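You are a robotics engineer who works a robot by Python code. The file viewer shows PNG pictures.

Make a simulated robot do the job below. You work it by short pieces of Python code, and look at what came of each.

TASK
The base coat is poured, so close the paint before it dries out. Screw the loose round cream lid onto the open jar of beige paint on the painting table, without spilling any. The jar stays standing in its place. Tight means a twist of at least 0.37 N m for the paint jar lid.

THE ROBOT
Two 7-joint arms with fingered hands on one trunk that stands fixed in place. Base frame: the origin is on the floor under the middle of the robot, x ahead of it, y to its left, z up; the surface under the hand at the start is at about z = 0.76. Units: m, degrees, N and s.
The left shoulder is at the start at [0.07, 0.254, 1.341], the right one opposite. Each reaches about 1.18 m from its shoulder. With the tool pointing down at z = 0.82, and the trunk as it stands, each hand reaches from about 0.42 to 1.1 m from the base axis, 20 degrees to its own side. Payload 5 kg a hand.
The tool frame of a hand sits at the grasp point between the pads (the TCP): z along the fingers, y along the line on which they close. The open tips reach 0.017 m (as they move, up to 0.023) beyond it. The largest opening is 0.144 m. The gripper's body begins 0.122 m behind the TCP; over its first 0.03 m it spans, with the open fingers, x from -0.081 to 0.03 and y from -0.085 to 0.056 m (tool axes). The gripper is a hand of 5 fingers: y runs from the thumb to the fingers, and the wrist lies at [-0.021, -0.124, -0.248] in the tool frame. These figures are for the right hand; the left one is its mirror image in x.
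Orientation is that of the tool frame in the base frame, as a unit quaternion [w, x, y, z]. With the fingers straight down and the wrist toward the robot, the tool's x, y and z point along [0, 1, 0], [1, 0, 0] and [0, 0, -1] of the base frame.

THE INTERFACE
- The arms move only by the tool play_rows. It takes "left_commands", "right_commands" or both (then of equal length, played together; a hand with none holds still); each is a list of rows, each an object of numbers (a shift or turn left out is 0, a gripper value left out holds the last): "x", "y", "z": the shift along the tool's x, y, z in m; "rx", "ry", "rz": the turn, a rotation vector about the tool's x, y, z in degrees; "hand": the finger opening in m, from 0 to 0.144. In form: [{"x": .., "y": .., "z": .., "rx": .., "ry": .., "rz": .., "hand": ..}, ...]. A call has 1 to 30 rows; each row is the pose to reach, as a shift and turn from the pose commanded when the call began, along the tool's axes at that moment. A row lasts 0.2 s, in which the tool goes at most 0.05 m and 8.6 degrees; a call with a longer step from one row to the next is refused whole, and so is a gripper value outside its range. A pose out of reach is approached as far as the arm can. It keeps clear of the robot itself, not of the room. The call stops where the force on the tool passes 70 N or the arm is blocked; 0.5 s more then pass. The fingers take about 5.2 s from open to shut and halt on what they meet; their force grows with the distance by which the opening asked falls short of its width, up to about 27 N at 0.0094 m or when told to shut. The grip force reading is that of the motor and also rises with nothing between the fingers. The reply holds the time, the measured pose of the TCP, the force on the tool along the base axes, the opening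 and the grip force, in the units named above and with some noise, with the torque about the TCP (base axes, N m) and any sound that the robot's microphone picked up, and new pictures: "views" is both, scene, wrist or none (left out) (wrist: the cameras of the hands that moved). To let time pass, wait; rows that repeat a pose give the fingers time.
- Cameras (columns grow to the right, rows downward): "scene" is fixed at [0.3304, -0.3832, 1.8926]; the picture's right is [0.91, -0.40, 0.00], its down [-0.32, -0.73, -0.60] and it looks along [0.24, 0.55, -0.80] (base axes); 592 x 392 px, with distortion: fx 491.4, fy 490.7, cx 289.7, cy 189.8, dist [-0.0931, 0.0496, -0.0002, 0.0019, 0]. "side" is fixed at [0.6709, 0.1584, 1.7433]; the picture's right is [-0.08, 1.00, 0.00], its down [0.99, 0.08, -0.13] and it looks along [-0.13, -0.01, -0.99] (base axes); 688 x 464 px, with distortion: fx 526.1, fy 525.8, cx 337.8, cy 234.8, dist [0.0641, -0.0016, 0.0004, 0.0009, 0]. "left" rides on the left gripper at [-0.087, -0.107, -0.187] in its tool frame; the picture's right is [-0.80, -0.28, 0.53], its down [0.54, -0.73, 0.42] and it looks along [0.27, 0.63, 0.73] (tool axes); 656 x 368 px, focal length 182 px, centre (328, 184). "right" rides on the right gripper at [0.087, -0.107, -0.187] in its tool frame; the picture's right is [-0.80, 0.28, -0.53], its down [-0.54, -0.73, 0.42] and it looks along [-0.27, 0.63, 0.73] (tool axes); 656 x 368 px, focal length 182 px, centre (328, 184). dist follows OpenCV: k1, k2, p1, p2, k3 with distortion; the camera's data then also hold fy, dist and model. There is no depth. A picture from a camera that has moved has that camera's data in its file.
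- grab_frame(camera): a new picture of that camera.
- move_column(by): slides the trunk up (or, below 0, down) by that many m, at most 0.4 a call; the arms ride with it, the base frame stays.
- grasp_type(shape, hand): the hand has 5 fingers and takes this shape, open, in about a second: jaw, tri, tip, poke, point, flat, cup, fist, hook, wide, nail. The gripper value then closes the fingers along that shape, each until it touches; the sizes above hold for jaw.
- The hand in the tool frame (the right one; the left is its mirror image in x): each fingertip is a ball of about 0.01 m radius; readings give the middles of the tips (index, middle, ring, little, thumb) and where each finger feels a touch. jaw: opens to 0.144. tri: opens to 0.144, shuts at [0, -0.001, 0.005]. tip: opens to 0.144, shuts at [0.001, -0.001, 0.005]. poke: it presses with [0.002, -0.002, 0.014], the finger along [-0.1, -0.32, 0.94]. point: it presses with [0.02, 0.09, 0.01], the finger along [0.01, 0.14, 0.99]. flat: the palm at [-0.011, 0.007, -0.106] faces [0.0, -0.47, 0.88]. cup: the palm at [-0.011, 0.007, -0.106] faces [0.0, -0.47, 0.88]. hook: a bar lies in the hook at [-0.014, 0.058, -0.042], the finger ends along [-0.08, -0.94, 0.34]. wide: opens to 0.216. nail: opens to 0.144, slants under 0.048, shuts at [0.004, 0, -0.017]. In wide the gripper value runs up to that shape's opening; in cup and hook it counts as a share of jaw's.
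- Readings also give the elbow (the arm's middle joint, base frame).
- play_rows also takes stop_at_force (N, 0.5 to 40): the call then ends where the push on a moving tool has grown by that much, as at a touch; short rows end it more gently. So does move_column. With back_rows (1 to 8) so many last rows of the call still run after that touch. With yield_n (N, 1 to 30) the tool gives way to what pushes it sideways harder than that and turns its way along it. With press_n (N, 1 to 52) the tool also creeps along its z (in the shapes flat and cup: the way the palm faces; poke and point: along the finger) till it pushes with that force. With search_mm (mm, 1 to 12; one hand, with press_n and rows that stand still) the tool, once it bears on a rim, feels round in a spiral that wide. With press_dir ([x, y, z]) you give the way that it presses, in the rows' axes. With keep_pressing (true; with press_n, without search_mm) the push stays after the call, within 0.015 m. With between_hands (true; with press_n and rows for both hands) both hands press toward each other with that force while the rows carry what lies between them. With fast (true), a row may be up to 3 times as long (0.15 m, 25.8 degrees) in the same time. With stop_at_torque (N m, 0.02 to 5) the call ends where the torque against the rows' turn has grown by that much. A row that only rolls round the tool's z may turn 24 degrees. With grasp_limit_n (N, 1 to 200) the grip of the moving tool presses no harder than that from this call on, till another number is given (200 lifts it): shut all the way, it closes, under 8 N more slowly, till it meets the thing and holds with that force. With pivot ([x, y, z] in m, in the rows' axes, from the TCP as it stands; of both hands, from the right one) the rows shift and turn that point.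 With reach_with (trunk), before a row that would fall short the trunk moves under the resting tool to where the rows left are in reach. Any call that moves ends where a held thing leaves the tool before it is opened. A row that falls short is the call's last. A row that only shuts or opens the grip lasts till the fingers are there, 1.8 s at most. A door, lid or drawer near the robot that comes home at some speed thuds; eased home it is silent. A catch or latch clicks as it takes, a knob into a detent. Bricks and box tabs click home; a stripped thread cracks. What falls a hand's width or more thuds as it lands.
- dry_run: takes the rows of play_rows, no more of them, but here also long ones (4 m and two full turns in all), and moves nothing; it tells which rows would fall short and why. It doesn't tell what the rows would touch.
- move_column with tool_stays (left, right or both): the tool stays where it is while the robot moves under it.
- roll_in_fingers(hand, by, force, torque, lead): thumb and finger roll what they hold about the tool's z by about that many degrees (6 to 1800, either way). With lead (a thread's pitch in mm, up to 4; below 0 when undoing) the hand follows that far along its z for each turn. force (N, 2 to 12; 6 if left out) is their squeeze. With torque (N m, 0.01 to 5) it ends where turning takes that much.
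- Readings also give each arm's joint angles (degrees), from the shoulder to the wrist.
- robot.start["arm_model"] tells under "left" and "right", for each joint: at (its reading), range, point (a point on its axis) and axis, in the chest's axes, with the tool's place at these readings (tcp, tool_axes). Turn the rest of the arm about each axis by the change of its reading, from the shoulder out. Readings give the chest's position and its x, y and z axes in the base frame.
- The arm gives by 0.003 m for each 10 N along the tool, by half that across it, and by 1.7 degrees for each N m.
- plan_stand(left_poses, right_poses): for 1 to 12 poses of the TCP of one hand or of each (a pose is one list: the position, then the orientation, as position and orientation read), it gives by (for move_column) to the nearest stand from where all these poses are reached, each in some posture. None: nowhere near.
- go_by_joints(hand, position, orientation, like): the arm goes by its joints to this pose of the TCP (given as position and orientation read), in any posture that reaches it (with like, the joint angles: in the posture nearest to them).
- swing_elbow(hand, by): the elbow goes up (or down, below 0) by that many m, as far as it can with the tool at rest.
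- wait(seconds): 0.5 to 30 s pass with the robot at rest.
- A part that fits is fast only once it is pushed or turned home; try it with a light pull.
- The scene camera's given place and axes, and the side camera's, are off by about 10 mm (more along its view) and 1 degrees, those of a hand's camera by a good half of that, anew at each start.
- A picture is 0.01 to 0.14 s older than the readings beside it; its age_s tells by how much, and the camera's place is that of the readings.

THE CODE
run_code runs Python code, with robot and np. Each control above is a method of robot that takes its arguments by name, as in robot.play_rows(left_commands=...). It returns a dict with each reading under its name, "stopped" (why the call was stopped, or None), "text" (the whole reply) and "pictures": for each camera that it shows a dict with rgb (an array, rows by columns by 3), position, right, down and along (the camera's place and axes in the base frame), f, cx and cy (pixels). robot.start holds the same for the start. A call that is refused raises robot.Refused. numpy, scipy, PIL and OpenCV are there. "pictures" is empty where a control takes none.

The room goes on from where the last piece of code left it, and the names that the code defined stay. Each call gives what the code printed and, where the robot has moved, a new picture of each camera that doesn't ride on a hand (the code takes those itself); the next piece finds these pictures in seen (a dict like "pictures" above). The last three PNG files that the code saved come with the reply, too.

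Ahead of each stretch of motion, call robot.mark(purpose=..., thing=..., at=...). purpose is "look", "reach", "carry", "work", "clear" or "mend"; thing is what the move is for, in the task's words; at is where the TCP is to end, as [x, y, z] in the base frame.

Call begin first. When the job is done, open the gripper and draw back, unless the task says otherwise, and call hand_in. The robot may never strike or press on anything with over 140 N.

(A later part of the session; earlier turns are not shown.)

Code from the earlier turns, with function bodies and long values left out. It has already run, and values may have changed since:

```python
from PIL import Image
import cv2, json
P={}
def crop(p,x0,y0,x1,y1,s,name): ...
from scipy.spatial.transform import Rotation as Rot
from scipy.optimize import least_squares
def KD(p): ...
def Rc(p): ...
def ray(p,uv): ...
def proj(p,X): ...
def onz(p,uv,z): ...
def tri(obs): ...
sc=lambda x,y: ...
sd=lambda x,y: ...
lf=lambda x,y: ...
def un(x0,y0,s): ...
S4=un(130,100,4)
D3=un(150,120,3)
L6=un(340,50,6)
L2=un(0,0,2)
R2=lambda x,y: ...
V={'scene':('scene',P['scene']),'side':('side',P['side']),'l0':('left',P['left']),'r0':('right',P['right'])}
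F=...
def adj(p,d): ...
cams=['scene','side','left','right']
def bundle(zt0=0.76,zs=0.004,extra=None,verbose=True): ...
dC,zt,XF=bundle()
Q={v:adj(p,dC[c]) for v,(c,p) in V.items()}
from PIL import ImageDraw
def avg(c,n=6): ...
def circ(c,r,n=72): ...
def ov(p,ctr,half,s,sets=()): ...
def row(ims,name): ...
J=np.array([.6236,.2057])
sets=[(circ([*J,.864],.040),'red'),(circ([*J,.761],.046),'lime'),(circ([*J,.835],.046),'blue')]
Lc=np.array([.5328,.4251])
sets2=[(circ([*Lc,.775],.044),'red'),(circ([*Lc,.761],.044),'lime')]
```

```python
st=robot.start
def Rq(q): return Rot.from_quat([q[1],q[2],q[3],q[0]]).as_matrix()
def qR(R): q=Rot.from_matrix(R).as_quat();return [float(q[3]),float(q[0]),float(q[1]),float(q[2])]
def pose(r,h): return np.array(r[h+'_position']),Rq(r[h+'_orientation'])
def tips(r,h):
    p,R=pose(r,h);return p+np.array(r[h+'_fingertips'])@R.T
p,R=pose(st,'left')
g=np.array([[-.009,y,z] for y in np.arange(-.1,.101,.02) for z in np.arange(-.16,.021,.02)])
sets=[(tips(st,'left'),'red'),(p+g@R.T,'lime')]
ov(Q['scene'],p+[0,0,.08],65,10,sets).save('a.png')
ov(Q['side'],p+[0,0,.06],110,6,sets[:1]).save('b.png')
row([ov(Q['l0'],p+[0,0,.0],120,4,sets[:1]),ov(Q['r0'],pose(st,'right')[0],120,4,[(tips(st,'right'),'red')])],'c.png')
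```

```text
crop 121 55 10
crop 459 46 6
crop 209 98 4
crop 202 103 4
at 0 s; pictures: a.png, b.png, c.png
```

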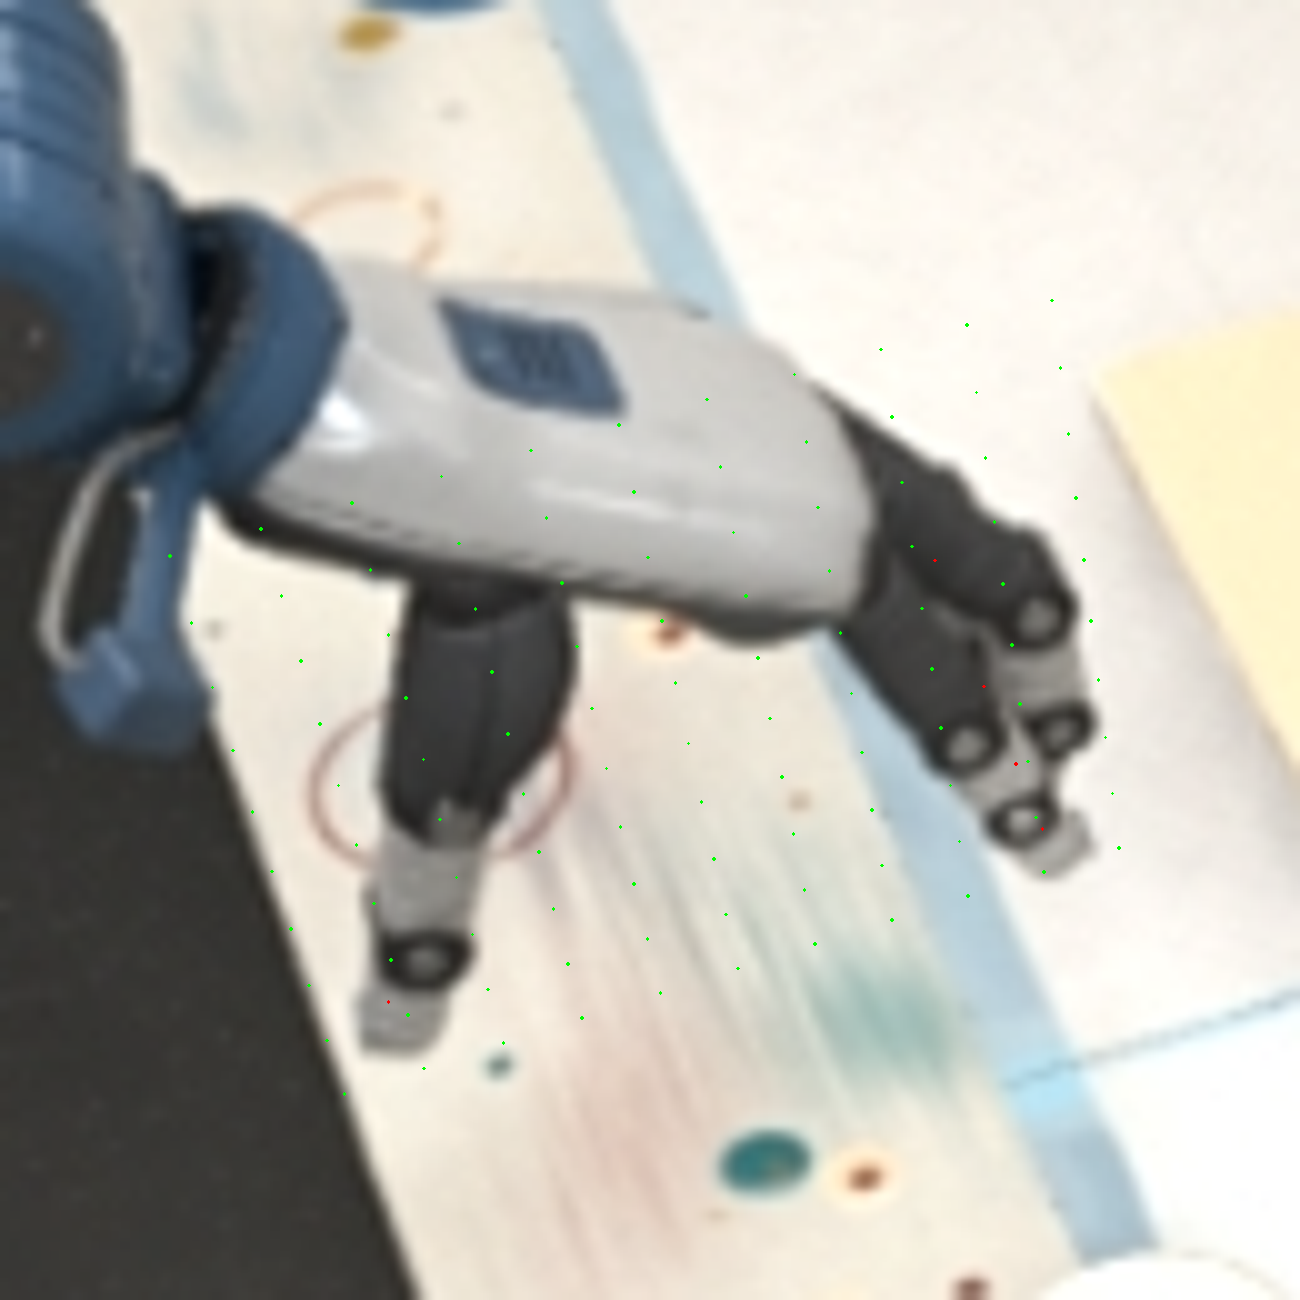

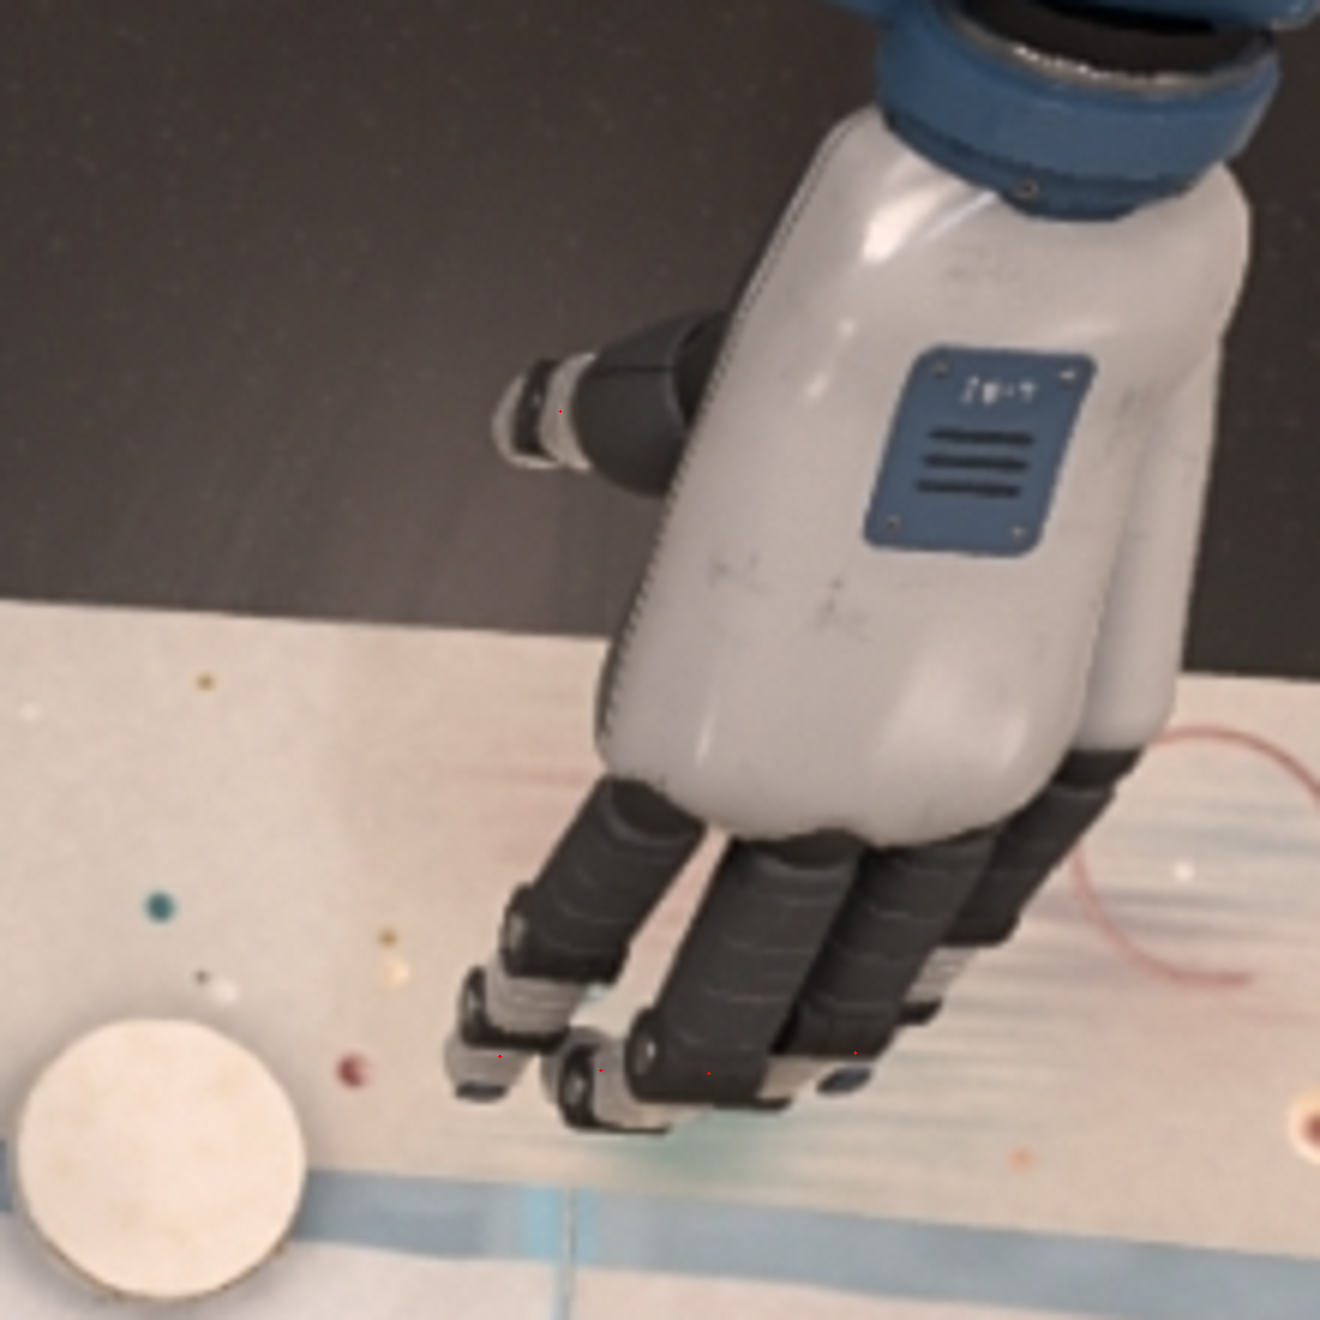

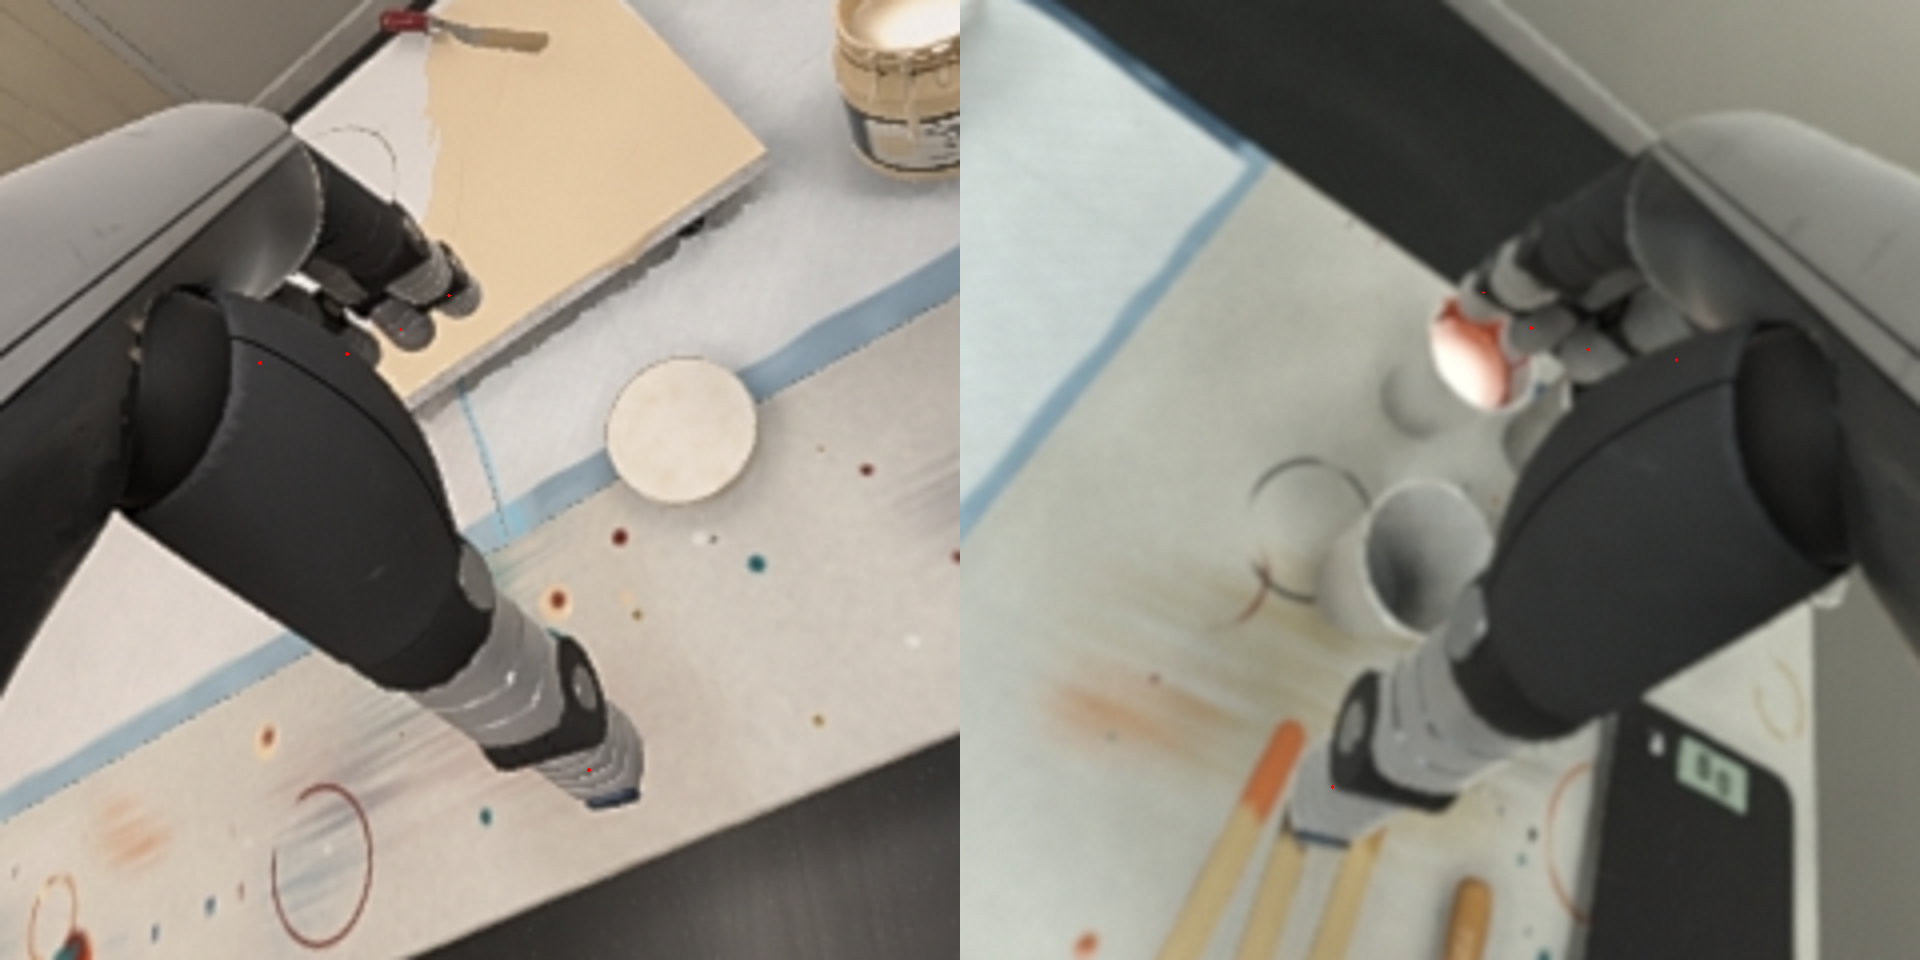

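```python
a=un(121,55,10);b=un(459,46,6);c=un(209,98,4);d_=un(202,103,4)
TL=tips(st,'left');TR=tips(st,'right')
EX=[('scene',TL[0],a(1053,842),1),('scene',TL[4],a(402,1018),1),
('side',TL[0],b(480,1060),1),('side',TL[1],b(580,1066),1),('side',TL[4],b(532,422),1),
('l0',TL[0],c(458,295),1),('l0',TL[1],c(411,328),1),('l0',TL[4],c(604,763),1.5),
('r0',TR[0],d_(519,297),1),('r0',TR[1],d_(569,334),1),('r0',TR[2],d_(625,359),1),('r0',TR[4],d_(366,798),1.5)]
# centres as seen through the present fit
F['*rim']={v:proj(Q[v],X)[0] for v,X in [('scene',[.6236,.2057,.8655]),('side',[.6238,.2059,.864]),('l0',[.6236,.2057,.864])]}
F['*lid']={v:proj(Q[v],X)[0] for v,X in [('scene',[.5328,.4255,.776]),('side',[.5328,.4251,.775]),('l0',[.5335,.4251,.776])]}
dC,zt,XF=bundle(extra=EX)
Q={v:adj(p,dC[c]) for v,(c,p) in V.items()}
print({k:v for k,v in XF.items() if k[0]=='*'})
# finger joints of the left hand in its tool frame
p,R=pose(st,'left')
for n,o in [('idx DIP side',[('scene',a(1024,820)),('side',b(473,1005))]),('idx PIP side',[('scene',a(966,745)),('side',b(514,930))]),('mid PIP',[('scene',a(1040,615)),('side',b(647,1050))]),('mid DIP',[('scene',a(1060,730)),('side',b(575,1085))]),('idx base side',[('scene',a(835,620)),('side',b(608,775)),('l0',c(320,170))]),('th IP',[('scene',a(425,960)),('side',b(535,400)),('l0',c(584,688))]),('th MCP',[('scene',a(445,822)),('l0',c(476,575))]),('th base',[('scene',a(480,622)),('l0',c(228,340)),('side',b(675,368))])]:
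    X,e=tri([(Q[v],uv) for v,uv in o]);print(n,R.T@(X-p),e)
```

```text
scene [0.0002 0.0012 0.0177] [-0.1405 -0.3258  0.1223]
side [ 0.0034 -0.0003 -0.0123] [ 0.3064 -0.093  -0.0324]
left [-0.0056  0.0046 -0.0036] [ 0.2626  0.1391 -0.0914]
right [ 0.0067 -0.0021  0.0036] [-0.1064 -0.1245  0.0557]
zt 0.761159149881046 0.0019784808866085326 sd of pt0 [0.001  0.001  0.0021]
[('x', 'side', array([ 1.4, -0.6]))]
{'*canvas': array([0.6484, 0.2965, 0.8011]), '*canvas2': array([1.0501, 0.296 , 0.8017]), '*rim': array([0.6245, 0.2079, 0.8654]), '*lid': array([0.5332, 0.4285, 0.7773])}
idx DIP side [-0.0199  0.0732 -0.0184] [0.0005, 0.0005]
idx PIP side [-0.0235  0.0614 -0.0529] [0.0, 0.0]
mid PIP [ 0.0029  0.0894 -0.0614] [0.0008, 0.0008]
mid DIP [ 0.0041  0.0911 -0.0197] [0.0004, 0.0004]
idx base side [-0.0244  0.0364 -0.1031] [0.0019, 0.001, 0.0024]
th IP [-0.0148 -0.0741 -0.0294] [0.0007, 0.0009, 0.0004]
th MCP [-0.0231 -0.0611 -0.079 ] [0.0002, 0.0002]
th base [-0.0269 -0.0414 -0.1376] [0.0013, 0.0007, 0.0008]
at 0 s; pictures: none, as the robot has not moved
```

```python
J=XF['*rim'][:2].copy();Lc=XF['*lid'][:2].copy()
FING={'i':[(.009,.082,.005,.01),(.009,.073,-.018,.011),(.011,.061,-.053,.0125),(.012,.03,-.11,.014)],
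'm':[(-.016,.082,.006,.01),(-.016,.091,-.02,.011),(-.016,.089,-.061,.0125),(-.016,.04,-.11,.014)],
'r':[(-.039,.083,0,.01),(-.04,.082,-.025,.011),(-.041,.072,-.06,.0125),(-.043,.03,-.11,.014)],
'l':[(-.061,.08,-.027,.01),(-.062,.07,-.047,.0105),(-.064,.055,-.075,.012),(-.068,.02,-.115,.014)],
't':[(0,-.083,.003,.011),(.003,-.074,-.029,.0125),(.008,-.061,-.079,.015),(.012,-.045,-.125,.022)]}
def handpts(op,side='right',tri_=False):
    out=[];lab=[]
    def seg(a,b,n,l):
        for t in np.linspace(0,1,n): out.append(np.array(a)*(1-t)+np.array(b)*t);lab.append(l)
    for k,v in FING.items():
        v=np.array(v,float);b=v[-1,1:3];d=v[0,1:3]-b;Ln=np.linalg.norm(d)
        yt=np.sign(v[0,1])*(op/2+.01);a=np.arcsin((yt-b[0])/Ln)-np.arctan2(d[0],d[1])
        Rm=np.array([[np.cos(a),np.sin(a)],[-np.sin(a),np.cos(a)]]);v[:,1:3]=b+(v[:,1:3]-b)@Rm.T
        if tri_ and k in'rl': v[0,1:3]=(-.02,-.075);v[1,1:3]=(-.01,-.05);v[2,1:3]=(.03,-.05)
        for i in range(3): seg(v[i],v[i+1],6,k+str(i))
    for x in(.008,-.016,-.04,-.06): seg((x,.025,-.12,.022),(x*.8-.004,-.06,-.18,.026),6,'palm')
    seg((-.021,-.085,-.2,.045),(-.021,-.124,-.248,.06),3,'wrist')
    seg((.087,-.107,-.187,.025),(.02,-.1,-.215,.015),4,'cam')
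    o=np.array(out)
    if side=='left': o[:,0]*=-1
    return o,lab
def world(h,p,R): o=h.copy();o[:,:3]=p+h[:,:3]@R.T;return o
def Rz(a): return Rot.from_euler('z',a,degrees=True).as_matrix()
R0=np.array([[0,1,0],[1,0,0],[0,0,-1.]])
def Rdown(psi): return Rz(psi)@R0
def Rside(al,th,ro):
    B=np.array([[0,0,1.],[0,-1,0],[1,0,0]]) # cols: x up, y=-Y, z=+X
    return Rz(al)@Rot.from_euler('y',th,degrees=True).as_matrix()@B@Rz(-ro)
def clear(A,B):
    D=np.linalg.norm(A[:,None,:3]-B[None,:,:3],axis=2)-A[:,None,3]-B[None,:,3];i,j=np.unravel_index(D.argmin(),D.shape);return D.min(),i,j
HR,lr=handpts(.09);HL,ll=handpts(.102,'left',True)
for th in(12,20,28):
  for ro in(0,10,18):
    R=Rside(0,th,ro);W=world(HR,np.zeros(3),R);k=(W[:,2]-W[:,3]).argmin();z=.766-(W[k,2]-W[k,3])
    W=world(HR,np.array([0,0,z]),R)
    cl=[int(1000*clear(W,world(HL,np.array([0,0,.873]),Rdown(ps)))[0]) for ps in range(-135,61,15)]
    print(th,ro,'z %.3f'%z,lr[k],'idx %.3f th %.3f'%(W[0,2],W[lr.index('t0'),2]),cl)
print(list(range(-135,61,15)))
for n,uv in[('cup1',(443,281)),('cup2',(472,311)),('cup3',(485,259))]: print(n,onz(Q['scene'],uv,.84))
print(tri([(Q['scene'],(443,281)),(Q['r0'],R2(636,1220))]))
print('scale',onz(Q['side'],(105,287),.78),onz(Q['side'],(98,408),.78),'bottle',onz(Q['side'],(25,230),.85),'edge',onz(Q['side'],(340,138),.76))
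```

```text
12 0 z 0.833 l0 idx 0.839 th 0.831 [-11, -13, -7, -1, 1, -2, -4, 0, 12, 17, 3, -7, -10, -7]
12 10 z 0.822 l0 idx 0.838 th 0.811 [-12, -11, -4, 0, 2, 4, 10, 14, 22, 15, 1, -7, -8, -4]
12 18 z 0.831 wrist idx 0.854 th 0.813 [-17, -16, -9, -5, -6, -8, 0, 12, 20, 10, -3, -15, -21, -12]
20 0 z 0.828 l0 idx 0.832 th 0.826 [-14, -16, -7, 0, 3, -4, -8, -2, 10, 15, 1, -9, -12, -8]
20 10 z 0.819 l0 idx 0.831 th 0.807 [-16, -13, -5, 1, 5, 9, 8, 9, 17, 12, -1, -11, -12, -6]
20 18 z 0.810 l0 idx 0.829 th 0.791 [-14, -9, -1, 4, 9, 11, 15, 21, 25, 9, -2, -11, -9, -3]
28 0 z 0.823 l0 idx 0.825 th 0.819 [-15, -16, -8, 0, 2, -6, -10, -3, 9, 12, 0, -12, -17, -10]
28 10 z 0.814 l0 idx 0.824 th 0.802 [-16, -13, -6, 1, 8, 9, 3, 4, 12, 9, -4, -16, -16, -8]
28 18 z 0.805 l0 idx 0.822 th 0.787 [-19, -10, -3, 4, 10, 15, 16, 14, 19, 6, -7, -17, -12, -4]
[-135, -120, -105, -90, -75, -60, -45, -30, -15, 0, 15, 30, 45, 60]
cup1 [ 0.8753 -0.0544  0.84  ]
cup2 [ 0.8933 -0.1449  0.84  ]
cup3 [ 1.0031 -0.0476  0.84  ]
(array([ 0.8706, -0.0565,  0.8468]), [0.0011, 0.0011])
scale [ 0.6753 -0.2621  0.78  ] [ 0.8862 -0.2442  0.78  ] bottle [ 0.5883 -0.3767  0.85  ] edge [0.355  0.1439 0.76  ]
at 0 s; pictures: none, as the robot has not moved
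```

```python
from scipy.spatial.transform import Slerp
CMD={'left':[np.array([.4493,.4608,.9795]),R0.copy()],'right':[np.array([.8336,.0049,.9793]),R0.copy()]}
def rows(h,poses):
    p0,Ra=CMD[h];o=[]
    for e in poses:
        d=Ra.T@(np.array(e[0])-p0);rv=Rot.from_matrix(Ra.T@e[1]).as_rotvec(degrees=True)
        r=dict(zip(['x','y','z','rx','ry','rz'],map(float,np.r_[d,rv])))
        if len(e)>2 and e[2] is not None: r['hand']=float(e[2])
        o.append(r)
    return o
def ease(n):
    t=np.arange(1,n+1)/n;return .45*t+.55*(3*t**2-2*t**3)
def bez(pts,t):
    pts=[np.array(p,float) for p in pts]
    while len(pts)>1: pts=[a*(1-t)+b*t for a,b in zip(pts,pts[1:])]
    return pts[0]
def path(pts,Ra,Rb,n,hand=None):
    s=Slerp([0,1],Rot.from_matrix([Ra,Rb]));return [(bez(pts,t),s(min(t,1)).as_matrix(),hand) for t in ease(n)]
for al in(50,65,80):
    R=Rside(al,22,15);g=np.array([*J,.817])
    r=robot.dry_run(right_commands=rows('right',[(g-.1*R[:,2],R),(g,R)]));print(al,r['text'])
    r=robot.dry_run(left_commands=rows('left',[([*Lc,.785],R0),([*Lc,.9],Rdown(10)),([*J,.92],Rdown(al)),([*J,.872],Rdown(al)),([*J,.872],Rdown(al-90))]));print(r['text'])
print(r.keys())
```

```text
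50 every row is in reach
right fingertips at the last pose, as now bent (base frame): [[0.691, 0.17, 0.845], [0.692, 0.159, 0.822], [0.688, 0.144, 0.804], [0.67, 0.117, 0.794], [0.558, 0.254, 0.798]]
every row is in reach
left fingertips at the last pose, as now bent (base frame): [[0.678, 0.149, 0.868], [0.695, 0.168, 0.867], [0.711, 0.185, 0.873], [0.722, 0.203, 0.899], [0.558, 0.262, 0.87]]
65 every row is in reach
right fingertips at the last pose, as now bent (base frame): [[0.698, 0.188, 0.845], [0.702, 0.178, 0.822], [0.702, 0.163, 0.804], [0.691, 0.132, 0.794], [0.548, 0.235, 0.798]]
every row is in reach
left fingertips at the last pose, as now bent (base frame): [[0.691, 0.166, 0.868], [0.703, 0.188, 0.867], [0.714, 0.208, 0.873], [0.72, 0.23, 0.899], [0.547, 0.243, 0.87]]
80 every row is in reach
right fingertips at the last pose, as now bent (base frame): [[0.7, 0.209, 0.845], [0.706, 0.199, 0.822], [0.711, 0.185, 0.804], [0.708, 0.152, 0.794], [0.543, 0.215, 0.798]]
every row is in reach
left fingertips at the last pose, as now bent (base frame): [[0.7, 0.185, 0.868], [0.705, 0.21, 0.867], [0.71, 0.232, 0.873], [0.711, 0.254, 0.899], [0.54, 0.223, 0.87]]
dict_keys(['stopped', 'text', 'every row is in reach', 'left fingertips at the last pose, as now bent (base frame)', 'pictures'])
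at 0 s; pictures: scene, side
```

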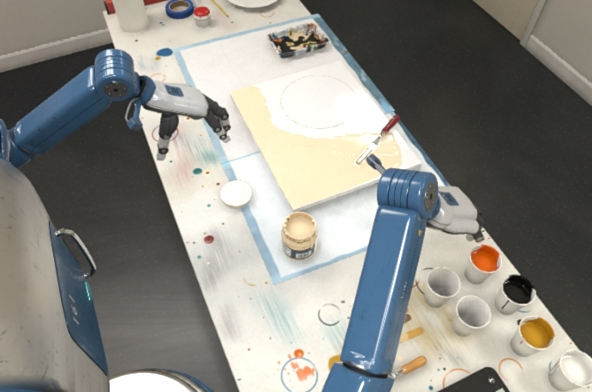

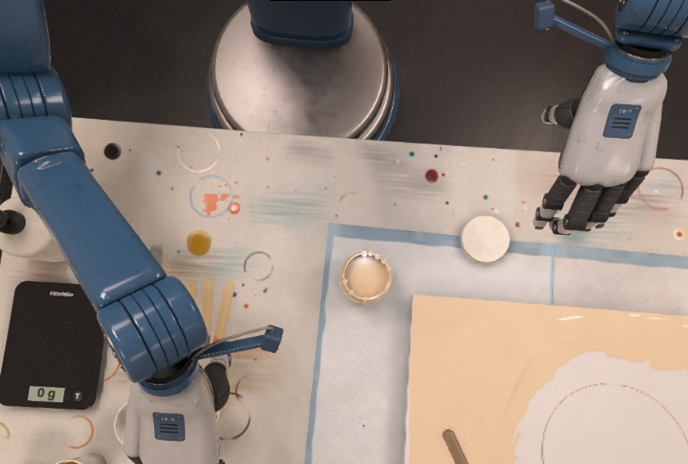

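```python
AM=st['arm_model'];CH=np.array(st['chest position']);CA=np.array(st['chest axes']).T
def fk(h,q):
    m=AM[h];R=np.eye(3);t=np.zeros(3);pts=[]
    for i in range(7):
        p=np.array(m['point'][i]);a=np.array(m['axis'][i]);pts.append(R@p+t)
        Ri=Rot.from_rotvec(a/np.linalg.norm(a)*np.radians(q[i]-m['at'][i])).as_matrix()
        t=t+R@(p-Ri@p);R=R@Ri
    return CH+CA@(R@np.array(m['tcp'])+t),CA@R@np.array(m['tool_axes']).T,CH+np.array(pts)@CA.T
def ik(h,p,R,q0):
    rg=np.array(AM[h]['range'])
    def f(q):
        a,b,_=fk(h,q);return np.r_[(a-p)*1000,Rot.from_matrix(b@R.T).as_rotvec(degrees=True)*5,(q-q0)*.05]
    s=least_squares(f,np.clip(q0,rg[:,0]+.1,rg[:,1]-.1),bounds=(rg[:,0],rg[:,1]));return s.x,np.abs(s.fun[:6]).max()
print(fk('right',st['right_joint angles'])[:2])
AL=60;RG=Rside(AL,23,15);fw=Rz(AL)[:,0]
G=np.array([*J,.817]);PRE=G-.095*fw+[0,0,.035]
pr=path([CMD['right'][0],[.72,.02,1.0],PRE-.08*fw+[0,0,.06],PRE],R0,RG,16)
print('angle',np.degrees(Rot.from_matrix(RG@R0.T).magnitude()))
HO,lo=handpts(.144)
def cyl(W,c,r,top):
    dr=np.linalg.norm(W[:,:2]-c,axis=1)-r;dz=W[:,2]-top
    return (np.hypot(np.maximum(dr,0),np.maximum(dz,0))+np.minimum(np.maximum(dr,dz),0)-W[:,3]).min()
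q=np.array(st['right_joint angles'])
for p,R,_ in pr+path([PRE,G-.04*fw+[0,0,.002],G],RG,RG,5):
    q,e=ik('right',p,R,q);W=world(HO,p,R);pts=fk('right',q)[2]
    print(p,np.round(q),round(e,1),'elb',pts[3].round(2),'wr',pts[5].round(2),'tab %.3f jar %.3f cup %.3f'%((W[:,2]-W[:,3]).min()-zt,cyl(W,J,.045,.865),cyl(W,[.87,-.056],.045,.85)))
q=np.array(st['left_joint angles'])
for p,ps in[([*Lc,.85],0),([*Lc,.785],0),([*Lc,.88],10),([.58,.3,.92],35),([*J,.92],60),([*J,.872],60),([*J,.872],20),([*J,.872],-25)]:
    q,e=ik('left',np.array(p),Rdown(ps),q);pts=fk('left',q)[2];print(ps,np.round(q),round(e,1),pts[3].round(2),pts[5].round(2))
print(robot.dry_run(right_commands=rows('right',pr))['text'])
```

```text
(array([0.8285, 0.0021, 0.9846]), array([[ 0.0008,  1.    ,  0.0042],
       [ 1.    , -0.0007,  0.0007],
       [ 0.0007,  0.0042, -1.    ]]))
angle 68.46699547241816
[0.8217 0.0065 0.9811] [ 46.   9. -41.  92.  13. -91.  43.] 0.0 elb [ 0.42 -0.3   1.04] wr [ 0.69 -0.02  1.23] tab 0.204 jar 0.206 cup 0.116
[0.8052 0.0089 0.9822] [ 44.  10. -41.  96.  13. -91.  45.] 0.0 elb [ 0.41 -0.31  1.02] wr [ 0.67 -0.03  1.22] tab 0.204 jar 0.197 cup 0.118
[0.7845 0.0122 0.9821] [ 40.  11. -40. 101.  12. -90.  48.] 0.0 elb [ 0.39 -0.32  1.  ] wr [ 0.64 -0.04  1.22] tab 0.202 jar 0.185 cup 0.119
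[0.7601 0.0165 0.9799] [ 36.  12. -39. 106.  11. -89.  50.] 0.0 elb [ 0.37 -0.33  0.98] wr [ 0.61 -0.05  1.21] tab 0.198 jar 0.171 cup 0.118
[0.7329 0.0219 0.9751] [ 32.  13. -38. 112.   9. -87.  54.] 0.0 elb [ 0.33 -0.34  0.96] wr [ 0.58 -0.06  1.19] tab 0.191 jar 0.156 cup 0.114
[0.7041 0.0284 0.9678] [ 26.  14. -38. 117.   7. -83.  57.] 0.0 elb [ 0.3  -0.34  0.94] wr [ 0.54 -0.07  1.17] tab 0.182 jar 0.142 cup 0.115
[0.6752 0.0361 0.9579] [ 21.  14. -38. 121.   4. -79.  60.] 0.0 elb [ 0.26 -0.35  0.92] wr [ 0.5  -0.07  1.15] tab 0.170 jar 0.129 cup 0.121
[0.6477 0.0449 0.9459] [ 15.  15. -38. 124.   0. -73.  64.] 0.0 elb [ 0.21 -0.35  0.91] wr [ 0.47 -0.08  1.12] tab 0.156 jar 0.118 cup 0.132
[0.6231 0.0548 0.9324] [  9.  15. -38. 125.  -4. -66.  67.] 0.0 elb [ 0.16 -0.35  0.89] wr [ 0.43 -0.08  1.09] tab 0.141 jar 0.110 cup 0.146
[0.6027 0.0655 0.9181] [  3.  15. -38. 125.  -8. -58.  71.] 0.0 elb [ 0.12 -0.35  0.88] wr [ 0.41 -0.07  1.06] tab 0.126 jar 0.105 cup 0.160
[0.5873 0.0767 0.9037] [ -2.  14. -37. 124. -13. -50.  74.] 0.0 elb [ 0.08 -0.34  0.88] wr [ 0.38 -0.07  1.02] tab 0.111 jar 0.101 cup 0.173
[0.5773 0.0882 0.89  ] [ -7.  12. -37. 122. -17. -42.  77.] 0.0 elb [ 0.04 -0.33  0.88] wr [ 0.37 -0.06  0.99] tab 0.097 jar 0.095 cup 0.184
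[0.5723 0.0993 0.8775] [-10.   9. -35. 119. -20. -35.  80.] 0.0 elb [ 0.02 -0.31  0.88] wr [ 0.36 -0.06  0.96] tab 0.084 jar 0.082 cup 0.190
[0.5715 0.1096 0.8668] [-12.   7. -34. 116. -22. -28.  82.] 0.0 elb [-0.   -0.29  0.88] wr [ 0.35 -0.05  0.94] tab 0.074 jar 0.071 cup 0.195
[0.5737 0.1186 0.8583] [-14.   4. -32. 113. -24. -22.  83.] 0.0 elb [-0.01 -0.27  0.88] wr [ 0.35 -0.04  0.92] tab 0.065 jar 0.062 cup 0.196
[0.577  0.1256 0.852 ] [-15.   2. -31. 111. -25. -18.  84.] 0.0 elb [-0.02 -0.25  0.88] wr [ 0.35 -0.03  0.9 ] tab 0.057 jar 0.056 cup 0.196
[0.5849 0.1393 0.843 ] [-14.  -0. -31. 108. -26. -17.  84.] 0.0 elb [-0.01 -0.24  0.88] wr [ 0.36 -0.02  0.89] tab 0.048 jar 0.044 cup 0.195
[0.5965 0.1594 0.8317] [-13.  -3. -31. 104. -28. -15.  83.] 0.0 elb [-0.   -0.21  0.88] wr [0.37 0.   0.88] tab 0.037 jar 0.032 cup 0.195
[0.6085 0.1802 0.8228] [-12.  -6. -30. 101. -29. -14.  83.] 0.0 elb [ 0.01 -0.19  0.88] wr [0.38 0.02 0.87] tab 0.028 jar 0.022 cup 0.197
[0.6185 0.1974 0.8183] [-10.  -8. -30.  98. -30. -13.  83.] 0.0 elb [ 0.02 -0.17  0.88] wr [0.39 0.04 0.87] tab 0.023 jar 0.014 cup 0.200
[0.6245 0.2079 0.817 ] [-10. -10. -29.  96. -31. -12.  83.] 0.0 elb [ 0.02 -0.16  0.88] wr [0.4  0.05 0.87] tab 0.022 jar 0.009 cup 0.202
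0 [-14.  33.  12. 128.  30. -77.  11.] 0.0 [0.   0.51 0.95] [0.41 0.45 1.1 ]
0 [-17.  30.  10. 122.  27. -69.   9.] 0.0 [-0.01  0.49  0.95] [0.41 0.45 1.03]
10 [-11.  30.  12. 131.  23. -85.  19.] 0.0 [0.02 0.49 0.94] [0.41 0.43 1.13]
35 [   6.   13.   -9.  132.  -12. -109.   39.] 0.0 [0.15 0.36 0.89] [0.47 0.25 1.17]
60 [  14.   -6.  -15.  118.  -43. -115.   51.] 0.0 [0.21 0.19 0.9 ] [0.54 0.11 1.17]
60 [  10.   -6.  -15.  115.  -41. -110.   55.] 0.0 [0.19 0.2  0.89] [0.54 0.11 1.12]
20 [  7.   7. -14. 123. -13. -97.  30.] 0.0 [0.16 0.3  0.88] [0.5  0.19 1.12]
-25 [  8.  19.  -9. 121.  27. -87.  -3.] 0.0 [0.16 0.4  0.91] [0.52 0.28 1.12]
every row is in reach
right fingertips at the last pose, as now bent (base frame): [[0.649, 0.1, 0.88], [0.652, 0.089, 0.857], [0.65, 0.073, 0.839], [0.637, 0.044, 0.829], [0.503, 0.159, 0.833]]
at 0 s; pictures: scene, side
```

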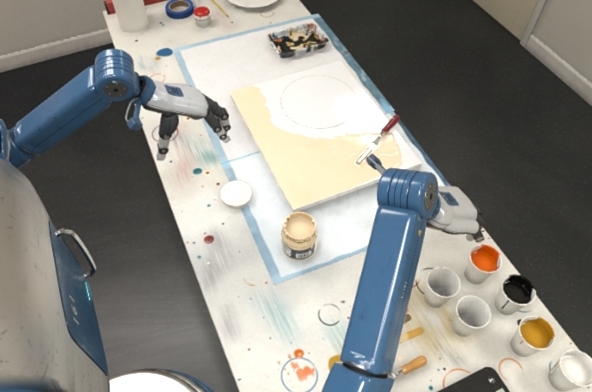

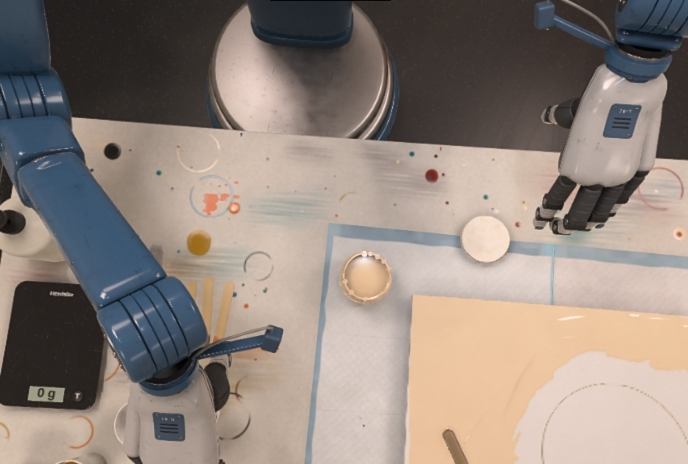

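```python
LOG=[]
def play(L=None,Rr=None,**kw):
    a={}
    if L: a['left_commands']=rows('left',L)
    if Rr: a['right_commands']=rows('right',Rr)
    r=robot.play_rows(**a,**kw);LOG.append(r)
    for h,ps in(('left',L),('right',Rr)):
        if ps:
            if r['stopped'] or 'press_n' in kw or 'yield_n' in kw: CMD[h]=list(pose(r,h))
            else: CMD[h]=[np.array(ps[-1][0],float),ps[-1][1]]
    print(r['text']);return r
fl=lambda v:[float(x) for x in v]
robot.mark(purpose='reach',thing='cream lid, and the jar of beige paint with the other hand',at=fl([*Lc,.785]))
r=robot.grasp_type(shape='tri',hand='left');print(r['left_fingertips'],r['left_position'])
LP=np.array([Lc[0],Lc[1]-.002,.825])
pl=path([CMD['left'][0],[*LP[:2],.93],LP],R0,R0,16,.112)
r=play(pl,pr,views='wrist')
V['l1']=('left',r['pictures']['left']);V['r1']=('right',r['pictures']['right'])
Q={v:adj(p,dC[c]) for v,(c,p) in V.items()}
def full(p,sets,s=3):
    im=Image.fromarray(np.asarray(p['rgb']).astype(np.uint8));im=im.resize((im.width*s,im.height*s),Image.BICUBIC);dr=ImageDraw.Draw(im)
    for X,col in sets:
        X=np.atleast_2d(X);X=X[(X-p['position'])@p['along']>.02]
        if len(X)==0: continue
        for a,b in proj(p,X):
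            a=(a+.5)*s-.5;b=(b+.5)*s-.5;dr.ellipse((a-1.6,b-1.6,a+1.6,b+1.6),fill=col)
    return im
def S(r): return [(circ([*J,.865],.0395),'red'),(circ([*J,zt],.045),'lime'),(circ([*Lc,.777],.0435),'red'),(np.array(list(XF.values())),'blue'),(tips(r,'left'),'yellow'),(tips(r,'right'),'yellow')]
r1=r
full(Q['l1'],S(r)).save('a.png');full(Q['r1'],S(r)).save('b.png')
```

```text
[[-0.0129, 0.0814, 0.0057], [0.012, 0.0813, 0.0063], [0.0365, -0.0097, -0.0761], [0.0518, -0.0128, -0.0796], [0.0, -0.0831, 0.0034]] [0.4492, 0.4606, 0.9799]
time: 5.3
left_position: [0.5317, 0.4277, 0.8274]
left_orientation: [0.0, 0.707, 0.707, -0.001]
left_ft_force: [0.3, -0.2, 0.3]
left_torque: [-0.01, 0.0, 0.0]
left_gripper_width: 0.111
left_grasp_force: 0.2
left_shape: tri
left_fingertips: [[-0.0117, 0.0656, 0.0063], [0.0131, 0.0656, 0.0069], [0.0352, -0.0096, -0.079], [0.0519, -0.0126, -0.0881], [0.0003, -0.0681, 0.0047]]
left_joint angles: [-16.8, 34.5, 10.2, 126.7, 29.6, -72.7, 13.4]
left_elbow: [-0.0081, 0.524, 0.9647]
right_position: [0.5754, 0.1247, 0.8538]
right_orientation: [-0.212, 0.661, 0.509, 0.509]
right_ft_force: [-0.2, 0.6, -1.4]
right_torque: [0.03, -0.04, -0.01]
right_gripper_width: 0.1439
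right_grasp_force: 0.1
right_shape: jaw
right_fingertips: [[0.0084, 0.0809, 0.0051], [-0.016, 0.0815, 0.0066], [-0.0392, 0.0831, -0.0004], [-0.0605, 0.0795, -0.0265], [0.0002, -0.0836, 0.0032]]
right_joint angles: [-13.4, 5.1, -33.7, 111.9, -31.6, -19.9, 92.7]
right_elbow: [-0.0093, -0.2785, 0.8762]
left joints allow a turn about the tool's z of: [220.0, -110.0]
right joints allow a turn about the tool's z of: [30.0, -280.0]
trunk travel left (down, up): [-0.438, 0.502]
chest position: [0.0029, 0.0025, 1.3405]
chest axes: [[1.0, 0.0, -0.0022], [0.0, 1.0, -0.0018], [0.0022, 0.0018, 1.0]]
at 5 s; pictures: scene, side, a.png, b.png
```

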